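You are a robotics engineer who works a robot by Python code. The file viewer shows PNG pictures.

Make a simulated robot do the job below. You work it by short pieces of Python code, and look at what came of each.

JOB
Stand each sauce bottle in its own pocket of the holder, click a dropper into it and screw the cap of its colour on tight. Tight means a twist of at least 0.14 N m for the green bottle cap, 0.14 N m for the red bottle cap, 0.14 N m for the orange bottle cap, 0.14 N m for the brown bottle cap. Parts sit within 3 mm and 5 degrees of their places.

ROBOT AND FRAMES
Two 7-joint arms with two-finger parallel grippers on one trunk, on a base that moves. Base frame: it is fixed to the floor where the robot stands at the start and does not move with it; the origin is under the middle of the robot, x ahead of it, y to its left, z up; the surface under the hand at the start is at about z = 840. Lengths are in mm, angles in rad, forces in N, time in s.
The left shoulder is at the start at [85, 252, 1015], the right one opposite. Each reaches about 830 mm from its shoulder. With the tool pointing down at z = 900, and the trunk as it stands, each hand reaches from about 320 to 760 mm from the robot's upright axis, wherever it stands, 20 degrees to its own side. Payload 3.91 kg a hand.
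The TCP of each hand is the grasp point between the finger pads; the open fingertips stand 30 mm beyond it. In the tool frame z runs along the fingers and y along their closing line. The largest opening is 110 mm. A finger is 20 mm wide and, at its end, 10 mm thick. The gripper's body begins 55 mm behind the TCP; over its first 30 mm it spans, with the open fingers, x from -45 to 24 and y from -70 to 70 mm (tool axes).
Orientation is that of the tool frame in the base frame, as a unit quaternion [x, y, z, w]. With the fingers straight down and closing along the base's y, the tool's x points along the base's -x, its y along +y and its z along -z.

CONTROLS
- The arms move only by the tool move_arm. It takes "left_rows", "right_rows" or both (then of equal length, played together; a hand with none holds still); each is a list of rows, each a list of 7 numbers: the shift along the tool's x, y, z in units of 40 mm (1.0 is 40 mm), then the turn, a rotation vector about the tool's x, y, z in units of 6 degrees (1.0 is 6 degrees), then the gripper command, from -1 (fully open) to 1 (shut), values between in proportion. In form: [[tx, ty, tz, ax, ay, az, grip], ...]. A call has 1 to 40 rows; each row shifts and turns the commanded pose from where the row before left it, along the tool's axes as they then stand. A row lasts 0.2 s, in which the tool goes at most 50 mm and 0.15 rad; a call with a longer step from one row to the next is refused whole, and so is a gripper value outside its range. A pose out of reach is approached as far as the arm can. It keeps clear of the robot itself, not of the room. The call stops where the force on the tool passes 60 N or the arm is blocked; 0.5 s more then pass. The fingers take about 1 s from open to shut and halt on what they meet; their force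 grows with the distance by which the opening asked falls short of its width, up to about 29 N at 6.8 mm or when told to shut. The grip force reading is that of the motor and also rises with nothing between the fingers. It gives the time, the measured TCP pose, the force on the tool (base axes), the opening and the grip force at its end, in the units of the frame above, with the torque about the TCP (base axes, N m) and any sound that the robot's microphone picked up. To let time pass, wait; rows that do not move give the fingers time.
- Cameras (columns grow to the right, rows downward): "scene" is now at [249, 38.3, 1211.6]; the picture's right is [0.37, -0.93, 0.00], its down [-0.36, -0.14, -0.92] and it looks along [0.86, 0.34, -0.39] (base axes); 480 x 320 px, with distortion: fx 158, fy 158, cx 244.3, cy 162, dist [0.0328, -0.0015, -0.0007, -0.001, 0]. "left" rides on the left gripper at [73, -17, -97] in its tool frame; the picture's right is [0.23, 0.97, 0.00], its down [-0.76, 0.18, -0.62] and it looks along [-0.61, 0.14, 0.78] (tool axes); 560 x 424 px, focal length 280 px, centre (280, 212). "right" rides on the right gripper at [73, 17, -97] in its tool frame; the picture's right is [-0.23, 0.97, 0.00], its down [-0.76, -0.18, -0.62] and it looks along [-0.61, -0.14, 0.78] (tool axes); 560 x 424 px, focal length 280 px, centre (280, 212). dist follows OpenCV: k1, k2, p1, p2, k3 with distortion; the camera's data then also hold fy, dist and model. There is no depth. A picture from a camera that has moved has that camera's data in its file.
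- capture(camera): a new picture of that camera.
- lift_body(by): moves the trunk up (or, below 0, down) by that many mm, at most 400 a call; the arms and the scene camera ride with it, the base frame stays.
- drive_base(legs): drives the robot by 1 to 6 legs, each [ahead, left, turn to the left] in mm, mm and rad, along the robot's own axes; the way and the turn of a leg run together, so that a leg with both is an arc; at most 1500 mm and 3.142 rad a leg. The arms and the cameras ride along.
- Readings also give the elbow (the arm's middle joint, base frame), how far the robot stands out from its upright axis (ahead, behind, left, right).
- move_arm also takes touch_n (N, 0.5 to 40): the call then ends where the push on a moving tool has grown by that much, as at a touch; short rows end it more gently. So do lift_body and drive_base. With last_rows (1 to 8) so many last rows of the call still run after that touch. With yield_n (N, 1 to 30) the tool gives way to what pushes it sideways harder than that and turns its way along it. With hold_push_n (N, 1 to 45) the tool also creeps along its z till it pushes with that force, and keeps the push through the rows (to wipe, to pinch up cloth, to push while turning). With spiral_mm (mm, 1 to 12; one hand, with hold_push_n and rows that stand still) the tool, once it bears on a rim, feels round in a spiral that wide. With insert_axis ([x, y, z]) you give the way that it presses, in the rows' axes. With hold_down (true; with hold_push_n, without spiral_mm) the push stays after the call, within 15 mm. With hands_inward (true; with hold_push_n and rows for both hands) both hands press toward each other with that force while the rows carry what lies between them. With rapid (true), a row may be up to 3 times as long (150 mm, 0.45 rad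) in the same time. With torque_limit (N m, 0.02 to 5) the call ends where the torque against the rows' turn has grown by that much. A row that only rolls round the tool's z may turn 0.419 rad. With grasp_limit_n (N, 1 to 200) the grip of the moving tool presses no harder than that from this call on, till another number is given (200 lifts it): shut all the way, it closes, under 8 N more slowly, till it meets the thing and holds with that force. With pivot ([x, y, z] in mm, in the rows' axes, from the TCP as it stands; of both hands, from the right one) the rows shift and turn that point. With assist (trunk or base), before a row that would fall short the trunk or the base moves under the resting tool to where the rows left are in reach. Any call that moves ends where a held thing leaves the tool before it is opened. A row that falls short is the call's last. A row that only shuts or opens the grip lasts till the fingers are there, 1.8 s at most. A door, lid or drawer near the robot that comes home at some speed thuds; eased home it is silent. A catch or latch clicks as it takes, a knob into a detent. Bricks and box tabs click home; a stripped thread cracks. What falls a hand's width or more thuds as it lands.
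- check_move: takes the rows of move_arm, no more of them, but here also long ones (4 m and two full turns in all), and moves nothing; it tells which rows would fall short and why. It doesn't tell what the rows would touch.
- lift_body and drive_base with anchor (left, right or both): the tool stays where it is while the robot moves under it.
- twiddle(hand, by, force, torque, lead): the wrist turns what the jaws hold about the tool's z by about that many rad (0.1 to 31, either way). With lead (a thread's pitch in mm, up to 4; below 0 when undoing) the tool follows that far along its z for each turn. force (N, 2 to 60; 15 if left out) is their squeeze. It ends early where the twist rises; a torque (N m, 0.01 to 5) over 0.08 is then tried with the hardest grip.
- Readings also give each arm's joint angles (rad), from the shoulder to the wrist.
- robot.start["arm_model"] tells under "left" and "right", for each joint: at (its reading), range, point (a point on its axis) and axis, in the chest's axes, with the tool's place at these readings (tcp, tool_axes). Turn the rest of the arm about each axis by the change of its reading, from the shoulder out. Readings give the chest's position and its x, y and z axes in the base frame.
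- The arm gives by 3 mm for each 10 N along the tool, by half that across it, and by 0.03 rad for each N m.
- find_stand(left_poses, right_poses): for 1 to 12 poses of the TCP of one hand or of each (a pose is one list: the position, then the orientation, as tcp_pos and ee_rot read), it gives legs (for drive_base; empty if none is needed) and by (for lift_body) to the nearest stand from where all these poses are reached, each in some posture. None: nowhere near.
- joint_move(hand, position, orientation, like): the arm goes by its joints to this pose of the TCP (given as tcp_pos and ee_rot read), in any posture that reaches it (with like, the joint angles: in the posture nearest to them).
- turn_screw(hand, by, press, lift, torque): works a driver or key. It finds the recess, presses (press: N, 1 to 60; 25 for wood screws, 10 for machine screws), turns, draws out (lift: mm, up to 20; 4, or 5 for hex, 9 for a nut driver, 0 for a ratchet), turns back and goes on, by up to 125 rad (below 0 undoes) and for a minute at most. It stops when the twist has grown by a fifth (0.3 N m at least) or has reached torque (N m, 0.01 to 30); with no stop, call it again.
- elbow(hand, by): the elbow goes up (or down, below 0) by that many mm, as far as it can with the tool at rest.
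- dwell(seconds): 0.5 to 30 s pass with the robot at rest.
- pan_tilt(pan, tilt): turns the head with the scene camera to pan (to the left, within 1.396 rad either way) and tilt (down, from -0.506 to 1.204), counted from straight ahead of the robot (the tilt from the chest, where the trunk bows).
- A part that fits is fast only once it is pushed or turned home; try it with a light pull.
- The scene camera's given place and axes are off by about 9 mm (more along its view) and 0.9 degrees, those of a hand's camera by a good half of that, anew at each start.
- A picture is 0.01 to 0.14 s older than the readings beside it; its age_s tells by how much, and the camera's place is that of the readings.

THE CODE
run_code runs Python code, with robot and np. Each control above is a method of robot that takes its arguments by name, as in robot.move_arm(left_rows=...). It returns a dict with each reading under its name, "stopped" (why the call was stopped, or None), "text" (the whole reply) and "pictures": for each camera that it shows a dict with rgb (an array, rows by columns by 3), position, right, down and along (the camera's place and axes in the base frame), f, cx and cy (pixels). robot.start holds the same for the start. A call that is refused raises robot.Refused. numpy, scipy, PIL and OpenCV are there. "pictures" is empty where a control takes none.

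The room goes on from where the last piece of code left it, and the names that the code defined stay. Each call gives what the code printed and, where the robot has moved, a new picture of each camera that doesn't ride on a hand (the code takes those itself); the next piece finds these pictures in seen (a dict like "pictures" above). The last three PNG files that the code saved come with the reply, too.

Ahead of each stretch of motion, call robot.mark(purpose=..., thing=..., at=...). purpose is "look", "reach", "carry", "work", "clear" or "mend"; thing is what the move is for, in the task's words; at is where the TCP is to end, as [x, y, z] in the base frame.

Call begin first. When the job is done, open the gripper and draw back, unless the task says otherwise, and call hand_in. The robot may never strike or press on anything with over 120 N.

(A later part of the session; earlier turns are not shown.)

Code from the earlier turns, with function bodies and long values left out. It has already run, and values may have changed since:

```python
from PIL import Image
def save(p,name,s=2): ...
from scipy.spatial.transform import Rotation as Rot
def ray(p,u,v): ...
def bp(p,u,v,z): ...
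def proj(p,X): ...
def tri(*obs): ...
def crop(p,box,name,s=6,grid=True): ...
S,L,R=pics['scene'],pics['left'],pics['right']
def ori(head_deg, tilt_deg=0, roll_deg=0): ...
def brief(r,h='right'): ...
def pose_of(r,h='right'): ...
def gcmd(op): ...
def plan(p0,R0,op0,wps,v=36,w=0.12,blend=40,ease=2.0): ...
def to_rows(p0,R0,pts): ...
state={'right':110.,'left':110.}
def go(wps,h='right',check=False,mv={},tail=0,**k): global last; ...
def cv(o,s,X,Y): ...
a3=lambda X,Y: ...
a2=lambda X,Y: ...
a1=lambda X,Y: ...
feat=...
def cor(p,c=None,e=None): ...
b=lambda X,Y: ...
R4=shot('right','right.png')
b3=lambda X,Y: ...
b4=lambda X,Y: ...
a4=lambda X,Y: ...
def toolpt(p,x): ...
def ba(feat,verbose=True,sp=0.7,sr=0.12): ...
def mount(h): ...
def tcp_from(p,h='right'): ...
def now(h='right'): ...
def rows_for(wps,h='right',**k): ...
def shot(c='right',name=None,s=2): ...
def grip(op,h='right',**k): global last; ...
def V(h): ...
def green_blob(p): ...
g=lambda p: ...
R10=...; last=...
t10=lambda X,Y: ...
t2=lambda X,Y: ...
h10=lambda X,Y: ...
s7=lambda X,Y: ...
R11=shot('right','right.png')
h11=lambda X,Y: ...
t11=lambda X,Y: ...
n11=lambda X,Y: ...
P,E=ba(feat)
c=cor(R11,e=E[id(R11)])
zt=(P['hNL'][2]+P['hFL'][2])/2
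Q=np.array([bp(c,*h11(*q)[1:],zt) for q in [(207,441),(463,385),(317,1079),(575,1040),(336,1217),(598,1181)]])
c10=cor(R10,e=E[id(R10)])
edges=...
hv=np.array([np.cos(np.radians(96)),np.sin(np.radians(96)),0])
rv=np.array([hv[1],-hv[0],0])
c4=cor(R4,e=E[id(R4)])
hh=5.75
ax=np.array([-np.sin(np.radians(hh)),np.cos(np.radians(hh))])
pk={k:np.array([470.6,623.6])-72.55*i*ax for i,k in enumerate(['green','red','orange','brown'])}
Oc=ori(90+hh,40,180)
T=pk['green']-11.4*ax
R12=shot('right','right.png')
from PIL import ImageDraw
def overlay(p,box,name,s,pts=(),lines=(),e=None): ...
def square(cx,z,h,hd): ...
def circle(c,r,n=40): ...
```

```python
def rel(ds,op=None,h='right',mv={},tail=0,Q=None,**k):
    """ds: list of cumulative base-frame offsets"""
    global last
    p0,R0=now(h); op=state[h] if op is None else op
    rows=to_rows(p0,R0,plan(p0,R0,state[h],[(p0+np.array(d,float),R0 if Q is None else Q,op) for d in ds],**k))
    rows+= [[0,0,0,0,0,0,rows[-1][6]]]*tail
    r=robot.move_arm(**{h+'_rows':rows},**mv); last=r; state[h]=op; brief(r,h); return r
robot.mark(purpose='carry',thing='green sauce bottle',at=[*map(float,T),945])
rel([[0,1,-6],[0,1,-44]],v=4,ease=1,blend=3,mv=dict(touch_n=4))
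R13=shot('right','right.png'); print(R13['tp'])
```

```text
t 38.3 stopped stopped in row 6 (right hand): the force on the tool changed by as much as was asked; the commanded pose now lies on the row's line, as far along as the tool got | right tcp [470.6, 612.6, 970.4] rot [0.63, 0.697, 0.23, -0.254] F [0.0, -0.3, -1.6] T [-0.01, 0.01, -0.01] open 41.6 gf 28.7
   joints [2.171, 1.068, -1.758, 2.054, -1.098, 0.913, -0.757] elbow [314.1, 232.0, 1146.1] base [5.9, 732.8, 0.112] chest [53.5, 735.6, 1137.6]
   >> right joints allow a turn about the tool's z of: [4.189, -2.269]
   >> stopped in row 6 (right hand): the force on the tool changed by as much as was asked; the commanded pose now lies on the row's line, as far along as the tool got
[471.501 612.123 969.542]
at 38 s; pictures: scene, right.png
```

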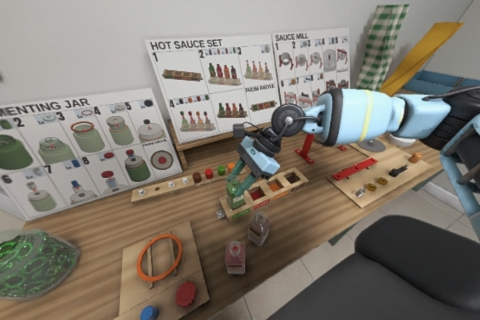

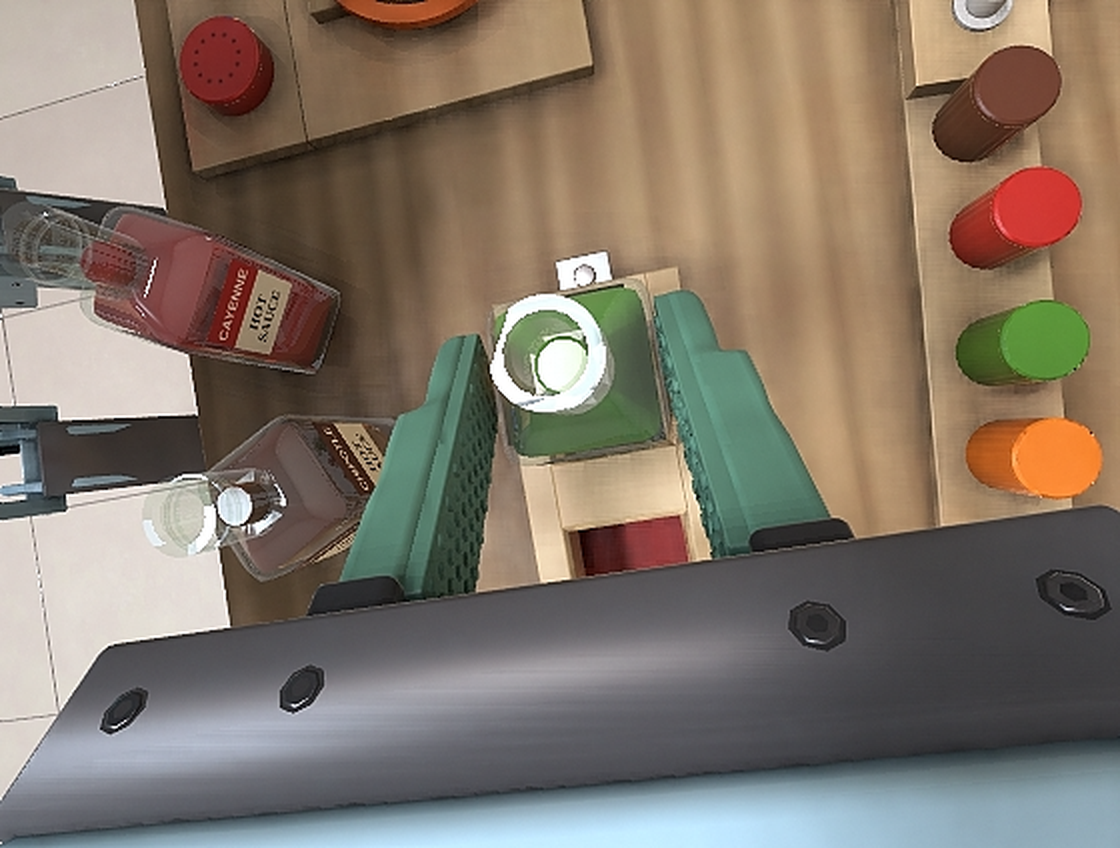

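```python
def side(ps,box,s,name):
    w,h=(box[2]-box[0])*s,(box[3]-box[1])*s; W=Image.new('RGB',(w*len(ps),h))
    for i,p in enumerate(ps): crop(p,box,'tmp.jpg',s); W.paste(Image.open('tmp.jpg'),(i*w,0))
    W.save(name)
side([R12,R13],(235,125,345,245),7,'a.png')
S8=shot('scene'); crop(S8,(205,160,275,230),'b.png',14)
overlay(R13,(230,115,370,300),'c.png',7,[P[k] for k in ('tab1','tab2','hNL','hFL')],[square(pk[k],873,23.6,hh) for k in ('green','red')])
```

```text
at 38 s; pictures: a.png, b.png, c.png
```

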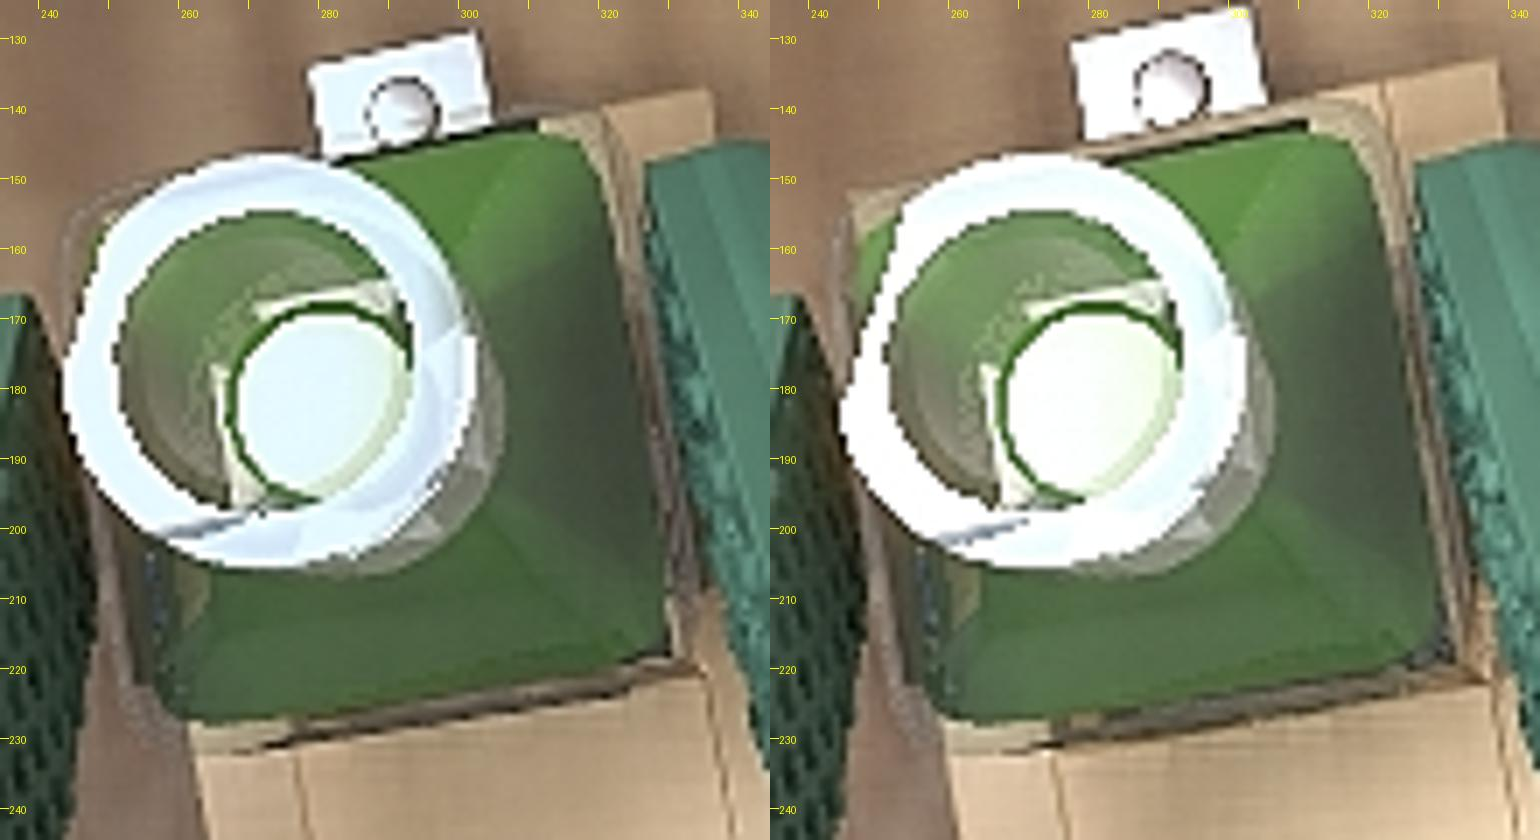

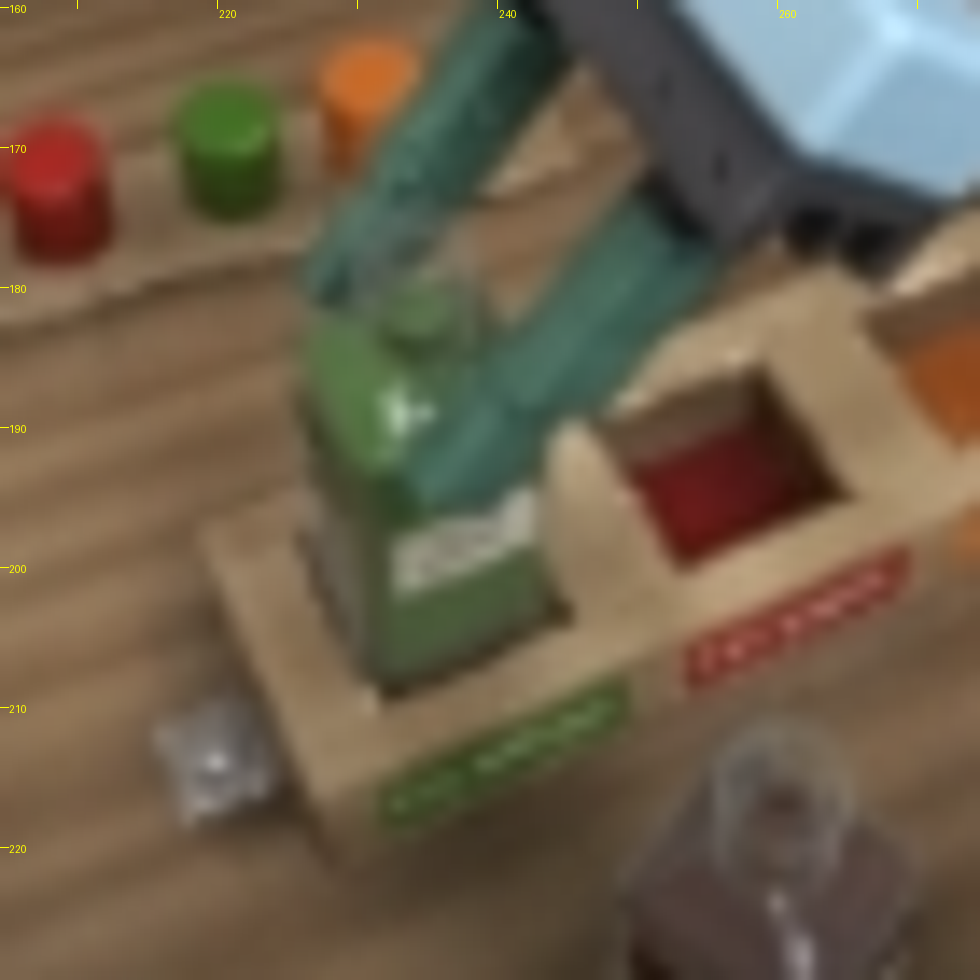

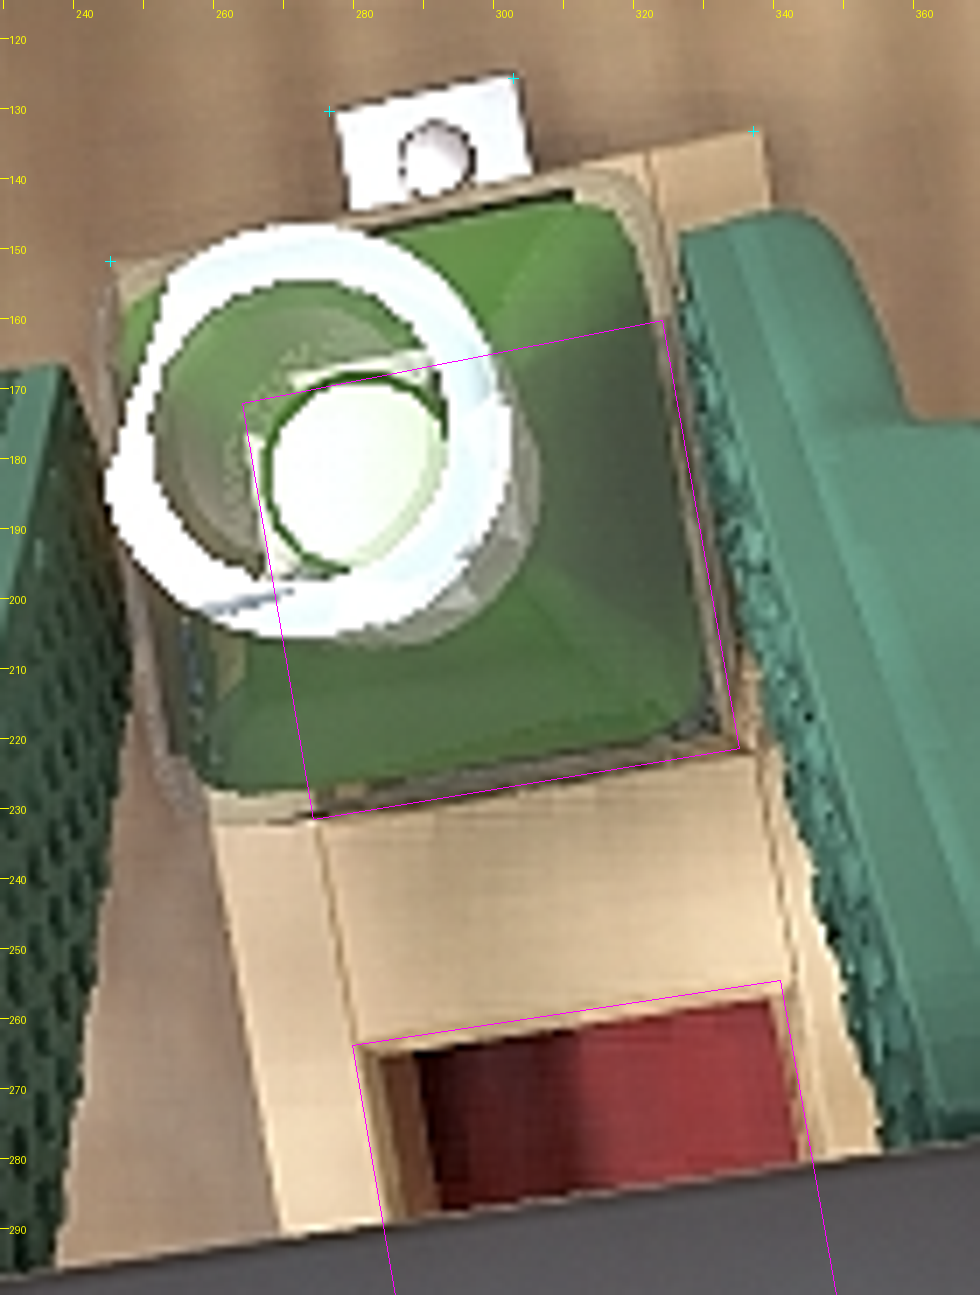

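```python
rel([[1.0,0.2,0],[1.0,0.2,-30]],v=2.5,ease=1,blend=0.5,mv=dict(touch_n=7))
R14=shot('right'); print(R14['tp'])
side([R13,R14],(235,115,345,275),6,'a.png')
```

```text
t 41.6 stopped stopped in row 14 (right hand): the force on the tool changed by as much as was asked; the commanded pose now lies on the row's line, as far along as the tool got | right tcp [473.1, 612.9, 944.8] rot [0.633, 0.694, 0.227, -0.257] F [0.3, -0.1, 0.1] T [0.02, 0.04, 0.03] open 41.6 gf 28.4
   joints [2.114, 1.061, -1.766, 2.037, -1.122, 0.878, -0.778] elbow [319.4, 234.8, 1133.8] base [5.9, 732.8, 0.112] chest [53.4, 735.6, 1137.6]
   >> right joints allow a turn about the tool's z of: [4.189, -2.269]
   >> stopped in row 14 (right hand): the force on the tool changed by as much as was asked; the commanded pose now lies on the row's line, as far along as the tool got
[472.763 612.322 945.7  ]
at 42 s; pictures: scene, a.png
```

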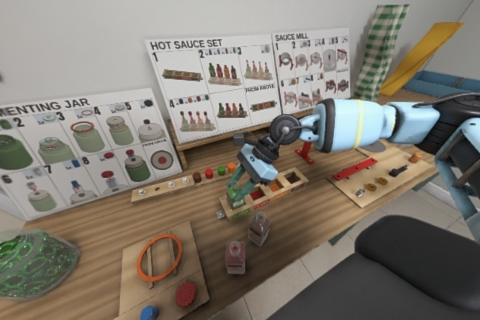

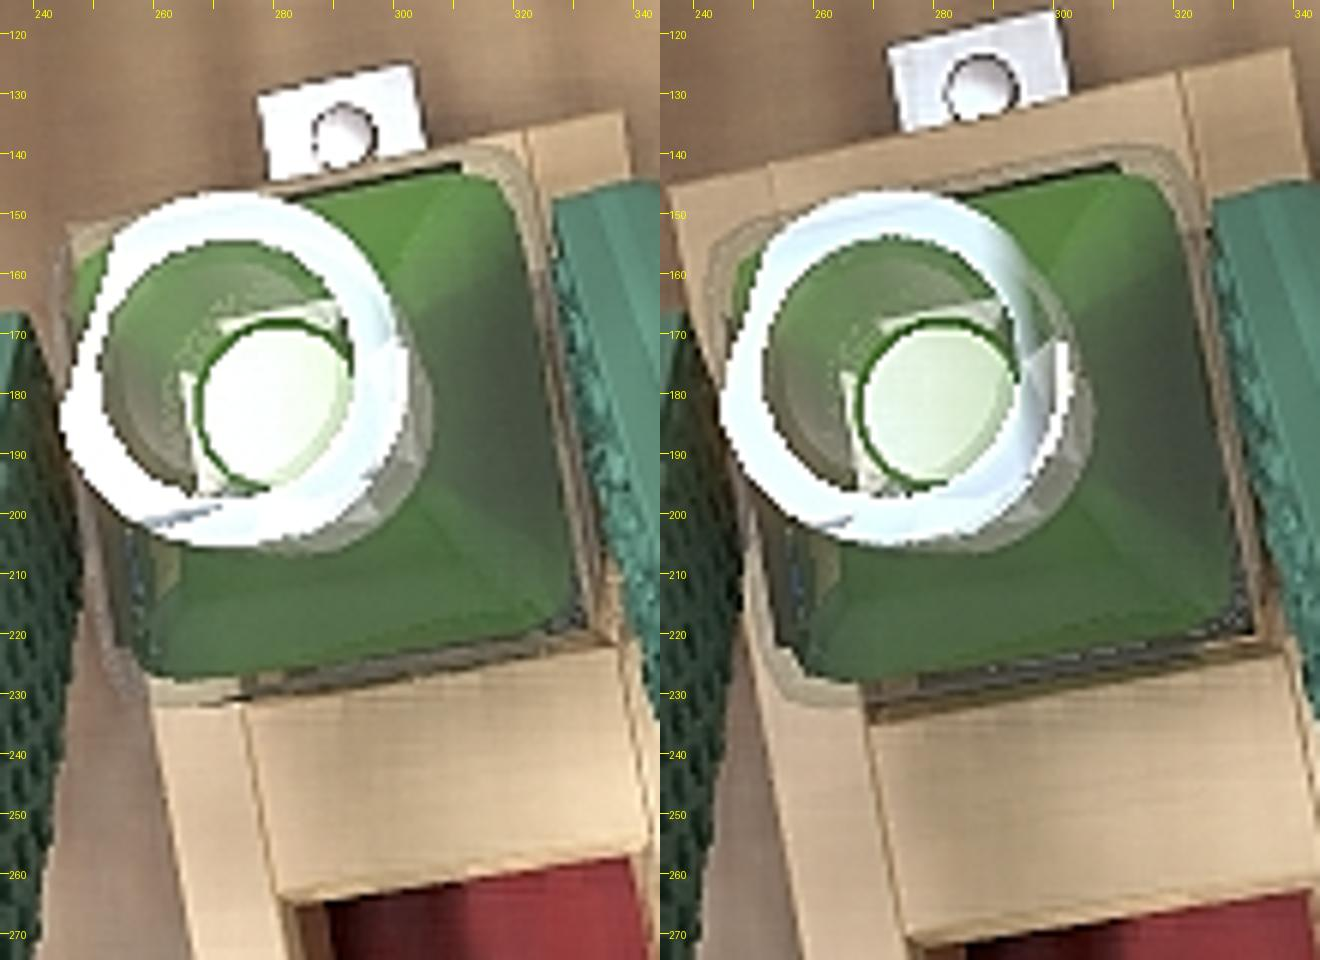

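```python
crop(R11,(40,20,230,210),'a.png',6)
crop(R13,(0,90,210,300),'b.png',6)
crop(R10,(140,45,260,180),'c.png',8)
```

```text
at 42 s; pictures: a.png, b.png, c.png
```

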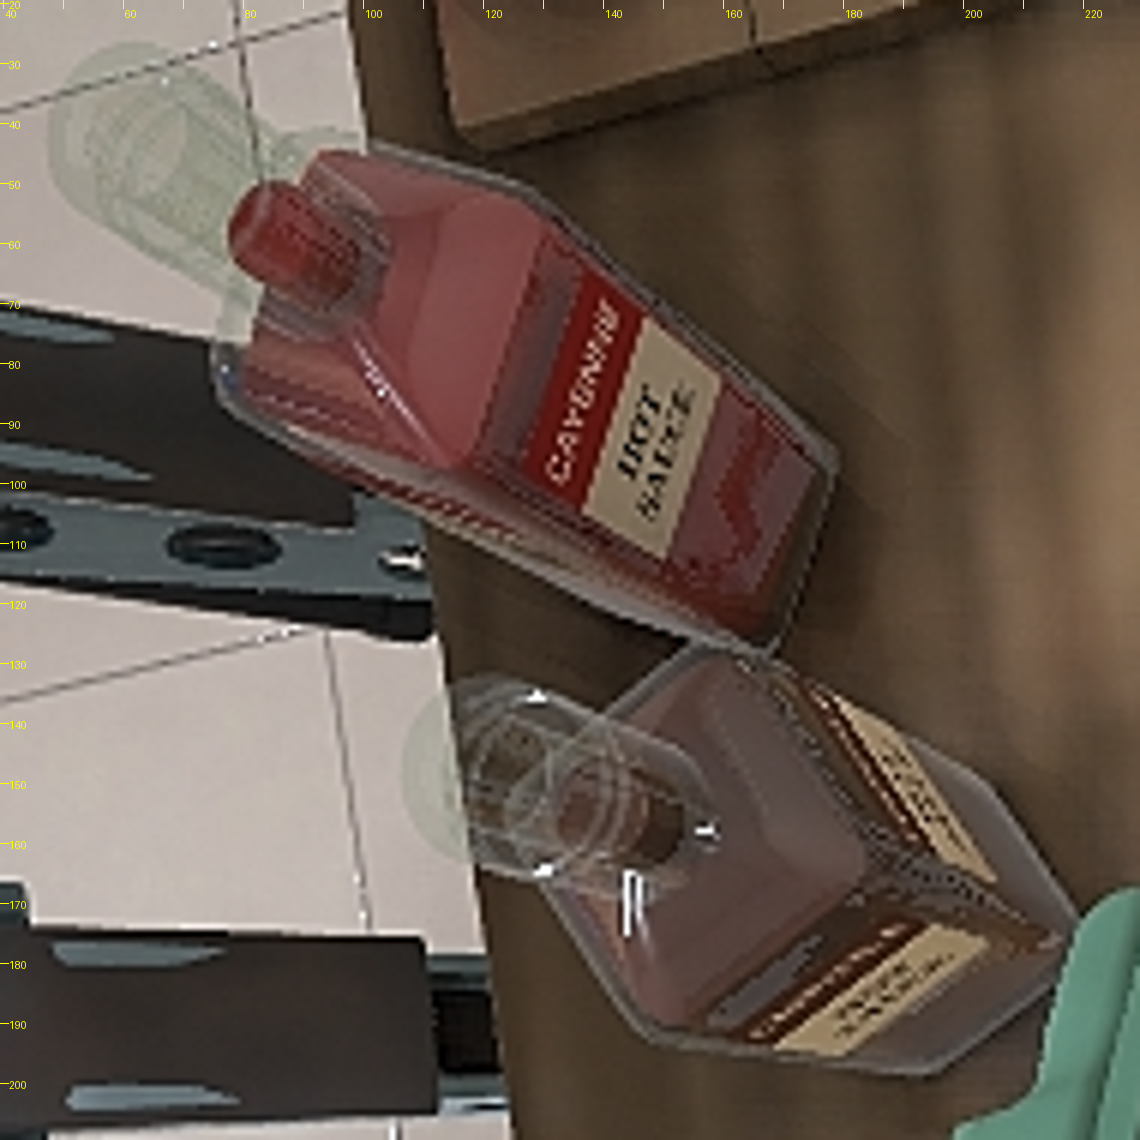

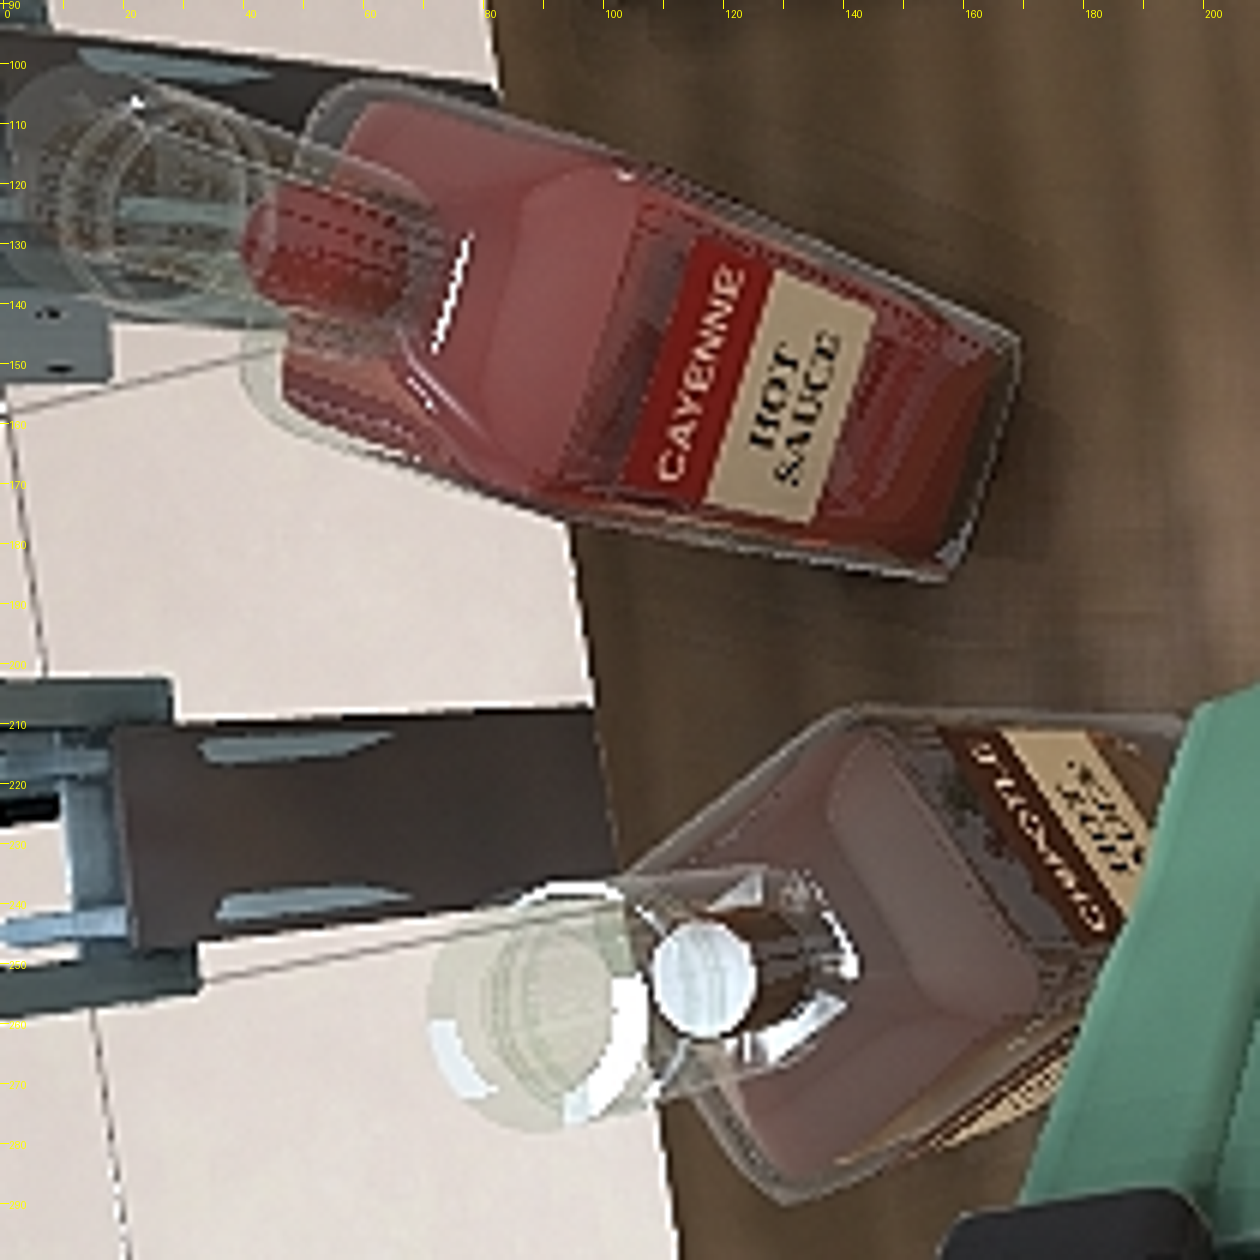

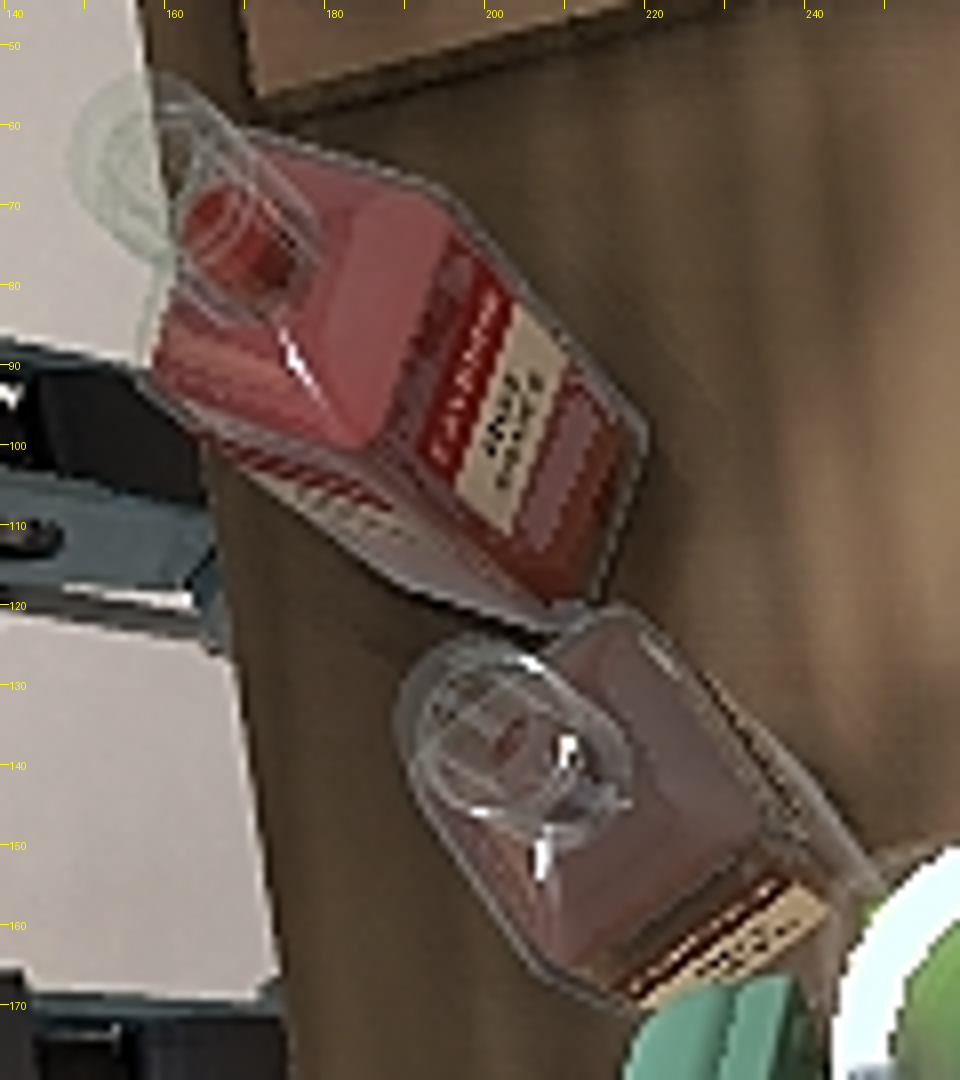

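```python
A=lambda X,Y:(R11,*cv((40,20),6,X,Y)); B=lambda X,Y:(R13,*cv((0,90),6,X,Y)); C=lambda X,Y:(R10,*cv((140,45),8,X,Y)); h13=lambda X,Y:(R13,*cv((230,115),7,X,Y))
f2={'rl1':[A(582,513),B(703,501),C(453,481)],'rl2':[A(648,316),B(775,269),C(516,289)],'rl3':[A(723,379),B(876,310),C(567,350)],'rl4':[A(666,562),B(811,522),C(508,540)],
'rliq':[A(270,228),B(296,246),C(222,228)],'bliq':[A(600,815),B(704,980),C(520,752)],'bneck':[A(492,778),B(538,1005),C(478,722)],'bl_a':[A(935,922),C(792,879)],'bl_b':[A(992,939),C(831,906)]}
feat.update(f2); feat['tab1'].append(h13(334,113)); feat['tab2'].append(h13(517,74)); feat['hFL'].append(h13(763,128))
P,E=ba(feat,False,sp=1.0)
for k in list(f2)+['hFL','hNL','d0','gneck']: print(k,P[k].round(1))
print({i:E[id(p)].round(2) for i,p in [(10,R10),(11,R11),(13,R13)]})
def ang(a,b): d=np.array(b)-np.array(a); return np.degrees(np.arctan2(d[1],d[0]))
print('red',ang(P['rl1'],P['rl2']),ang(P['rl4'],P['rl3']))
c=cor(R11,e=E[id(R11)]); z1,z2=P['rl1'][2],P['rl4'][2]
b1,b2,b3_,b4_=bp(c,*A(772,1048)[1:],z1),bp(c,*A(935,922)[1:],z1),bp(c,*A(992,939)[1:],z2),bp(c,*A(840,1055)[1:],z2)
print('brown',b1,b2,b3_,b4_,ang(b1,b2),ang(b4_,b3_))
```

```text
cal {'right': array([-3.412, -1.488,  3.426, -0.391,  0.267, -0.072]), 'left': array([-0., -0., -0.,  0.,  0., -0.])} g [-0.111  0.922 -1.317] sd [0.43  1.041 1.537 0.164 0.148 0.087 3.5   3.5   3.5   0.4   0.4   0.4  ] rms px 0.24591791110883537 finger res [ 0.134 -0.199 -0.141  0.583 -0.333  0.213  0.195 -1.829  0.09   0.042
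 -0.007  0.119  0.124 -0.17  -0.151  0.065]
rl1 [338.  650.4 899.2]
rl2 [350.  678.  899.4]
rl3 [349.8 678.2 879.1]
rl4 [337.2 650.7 877.3]
rliq [323.9 672.6 937.9]
bliq [363.8 595.  937.1]
bneck [364.  595.2 956.6]
bl_a [387.2 585.9 895.5]
bl_b [388.  585.7 876.8]
hFL [503.2 669.4 872.3]
hNL [431.1 661.7 873.6]
d0 [628.4 551.8 865.3]
gneck [ 869.2 -186.8  968. ]
{10: array([ 0.18,  0.37,  0.4 , -0.03,  0.03, -0.12]), 11: array([ 0.06, -0.03, -0.04, -0.01, -0.01,  0.05]), 13: array([-0.39, -0.07, -0.03, -0.  , -0.03,  0.04])}
red 66.59794854390803 65.40283560302416
brown [362.932 569.026 899.243] [388.903 585.122 899.243] [388.175 585.677 877.345] [361.914 569.511 877.345] 31.78893741397152 31.617554463175885
at 42 s; pictures: none, as the robot has not moved
```

```python
def now(h='right'):
    p,Q=tcp_from(robot.capture(camera=h)['pictures'][h],h); p2,Q2=pose_of(last,h)
    return (p+p2)/2, Q*Rot.from_rotvec((Q.inv()*Q2).as_rotvec()/2)
Bb=np.array([364.2,595.1]); Ob=ori(-58.3)
wp=[([474,590,1005],Oc,72),([430,575,1035],ori(-75,-20),72),([*Bb,1025],Ob,72),([*Bb,1000],Ob,72)]
go(wp,check=True); go(wp+[([*Bb,911],Ob,72)],check=True)
```

```text
12 rows: every row is in reach
14 rows: every row is in reach
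at 42 s; pictures: scene
```

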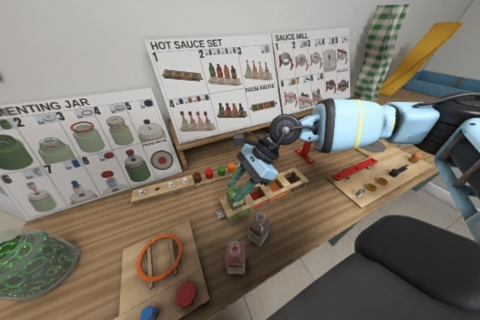

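```python
robot.mark(purpose='clear',thing='green sauce bottle',at=[474,590,1005])
grip(60)
robot.mark(purpose='reach',thing='brown sauce bottle',at=[*map(float,Bb),911])
go(wp,v=28,tail=1)
R15=shot('right','right.png'); print(R15['tp'])
def bottle_lines(c,hd,zs=915,zt=956.6,z0=842): return [square(c,zs,21,hd),square(c,z0,21,hd),circle([*c,zt],10)]
overlay(R15,(180,60,400,280),'a.png',5,[],bottle_lines(Bb,31.7))
```

```text
t 42.2 stopped None | right tcp [472.9, 612.9, 944.8] rot [0.632, 0.695, 0.23, -0.254] F [0.0, -0.4, -0.6] T [-0.02, 0.0, 0.02] open 59.5 gf 0.1
   joints [2.117, 1.061, -1.768, 2.044, -1.134, 0.874, -0.773] elbow [320.5, 232.4, 1136.9] base [5.9, 732.8, 0.112] chest [53.5, 735.6, 1137.6]
   >> right joints allow a turn about the tool's z of: [4.189, -2.269]
t 45.2 stopped None | right tcp [364.2, 595.4, 1000.3] rot [0.486, 0.874, -0.001, 0.0] F [-0.3, -0.2, -0.3] T [-0.03, -0.01, -0.02] open 72.3 gf 0.0
   joints [2.443, 0.838, -1.775, 2.391, -1.318, 1.447, -0.503] elbow [351.1, 288.2, 1221.8] base [5.9, 732.8, 0.112] chest [53.3, 735.0, 1140.2]
   >> right joints allow a turn about the tool's z of: [3.665, -2.443]
[363.997 593.554 999.852]
at 45 s; pictures: scene, right.png, a.png
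```

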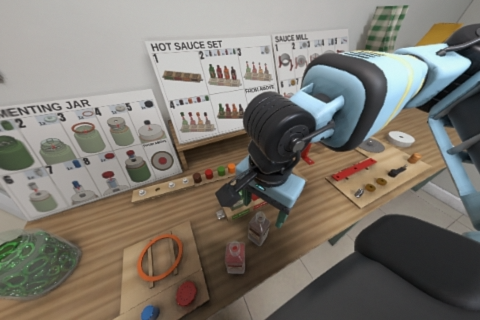

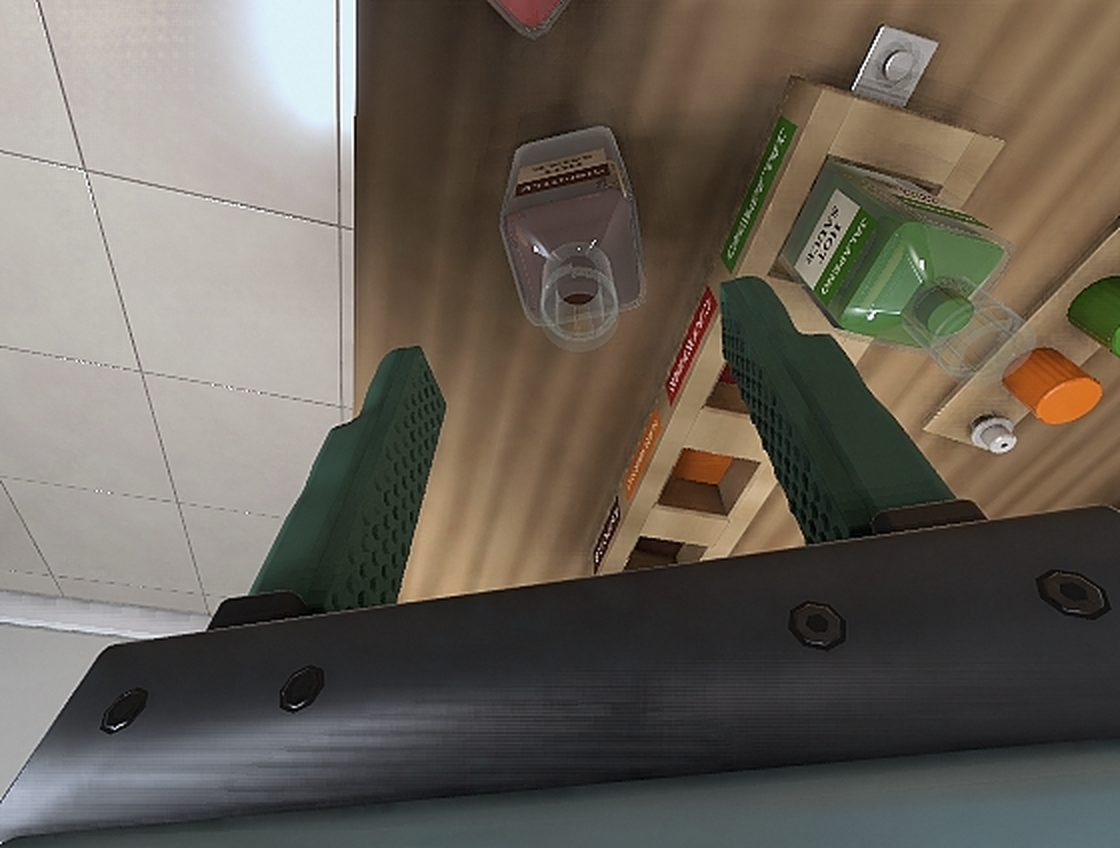

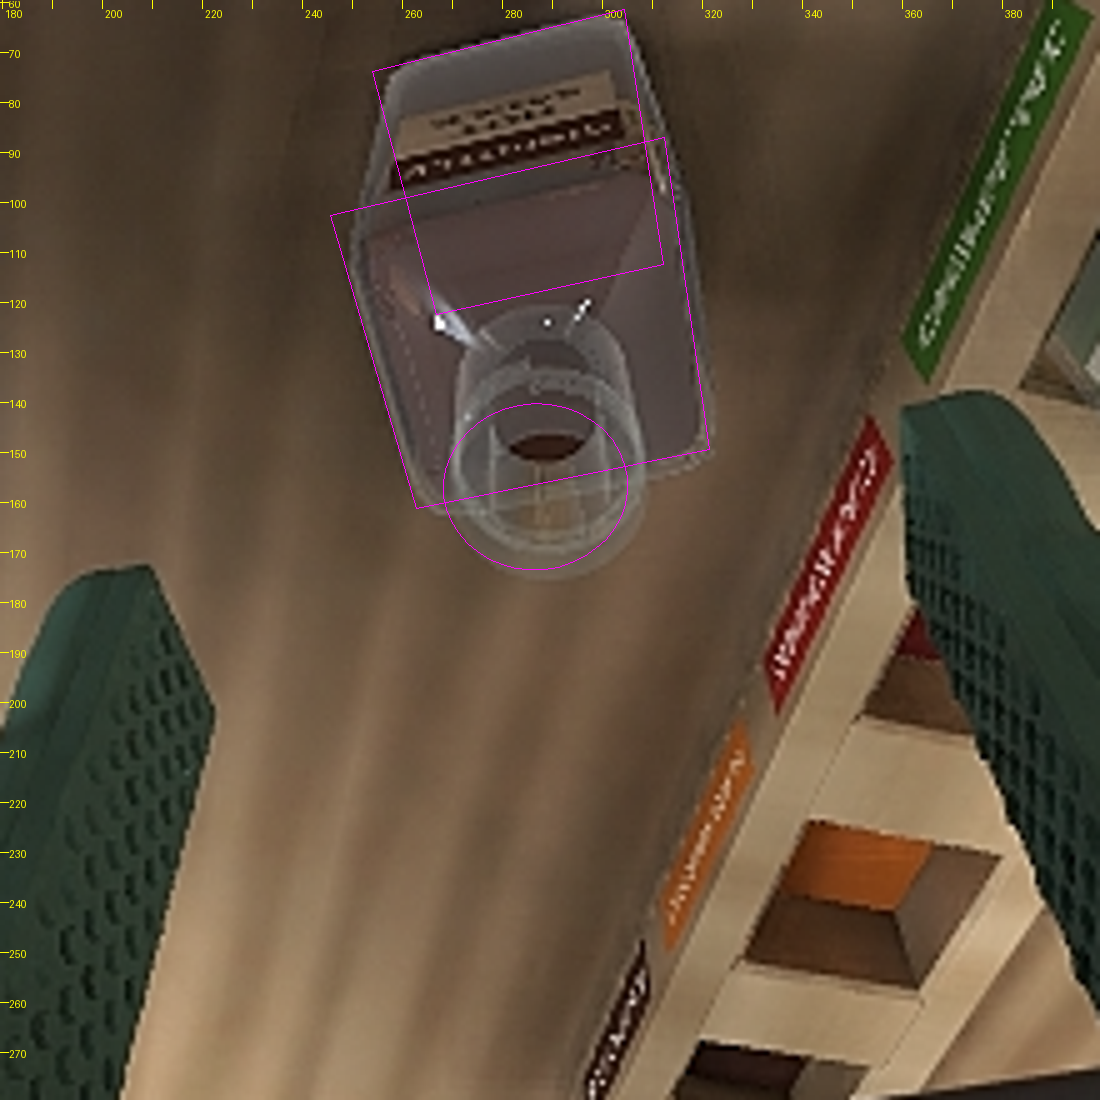

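```python
c=cor(R15); n=bp(c,*cv((180,60),5,545,494),957); d=n-R15['tp']; print(n,d)
robot.mark(purpose='reach',thing='brown sauce bottle',at=[*map(float,Bb),911])
rel([[d[0],d[1],-25],[d[0],d[1],-89]],op=58,v=24,tail=1)
R16=shot('right'); print(R16['tp'])
grip(0)
R17=shot('right'); side([R16,R17],(190,110,380,320),4,'a.png')
```

```text
[365.234 595.213 957.   ] [  1.237   1.659 -42.852]
t 46.8 stopped None | right tcp [365.5, 596.2, 911.9] rot [0.485, 0.874, -0.002, -0.002] F [-0.1, -0.3, 0.0] T [0.02, -0.02, -0.03] open 58.7 gf 0.1
   joints [2.271, 0.799, -1.918, 2.396, -1.6, 1.333, -0.44] elbow [372.5, 299.5, 1172.6] base [5.9, 732.8, 0.112] chest [53.3, 735.7, 1139.2]
   >> right joints allow a turn about the tool's z of: [3.316, -2.443]
[364.213 596.932 910.796]
t 47.8 stopped None | right tcp [365.2, 596.1, 912.0] rot [0.485, 0.874, -0.001, -0.002] F [0.7, 0.8, 0.0] T [0.02, -0.01, 0.02] open 41.7 gf 28.7
   joints [2.271, 0.799, -1.918, 2.398, -1.602, 1.333, -0.438] elbow [370.2, 300.4, 1173.9] base [5.9, 732.8, 0.112] chest [53.2, 735.7, 1139.2]
   >> right joints allow a turn about the tool's z of: [3.316, -2.443]
at 48 s; pictures: scene, a.png
```

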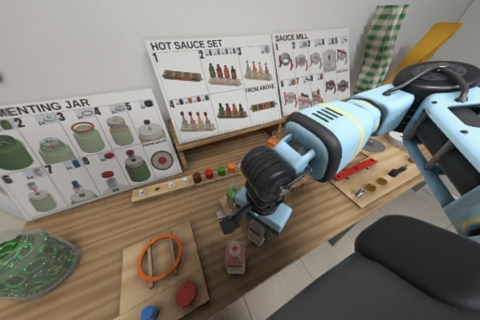

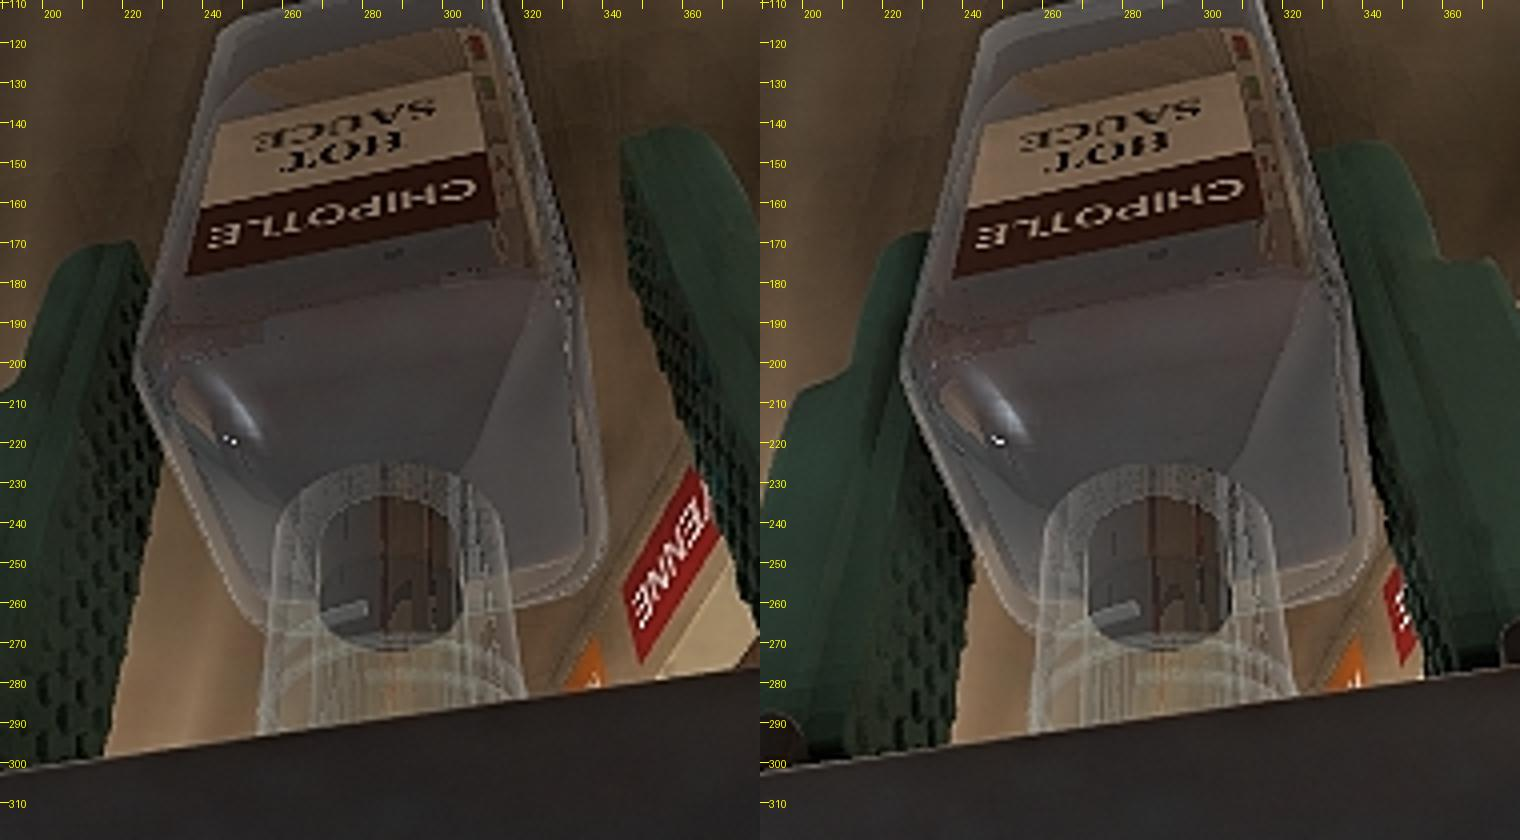

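```python
Oh=ori(hh-90)
robot.mark(purpose='carry',thing='brown sauce bottle',at=[*map(float,pk['brown']),916])
p0,_=now()
go([([p0[0],p0[1],972],Ob,0),([*pk['brown'],975],Oh,0),([*pk['brown'],952],Oh,0)],v=26,ease=3,tail=1,blend=25)
R18=shot('right','right.png'); print(R18['tp'],pk['brown'])
side([R17,R18],(190,80,380,320),4,'a.png')
```

```text
t 51.5 stopped None | right tcp [492.4, 407.9, 953.2] rot [0.672, 0.74, 0.001, 0.002] F [0.5, 1.3, -1.8] T [-0.02, -0.04, -0.02] open 41.7 gf 29.3
   joints [2.393, 1.239, -1.925, 1.99, -1.487, 1.497, -0.822] elbow [263.9, 199.4, 1162.3] base [5.9, 732.8, 0.112] chest [52.9, 735.0, 1136.9]
   >> right joints allow a turn about the tool's z of: [3.84, -2.094]
[491.737 407.527 953.568] [492.406 407.045]
at 52 s; pictures: scene, right.png, a.png
```

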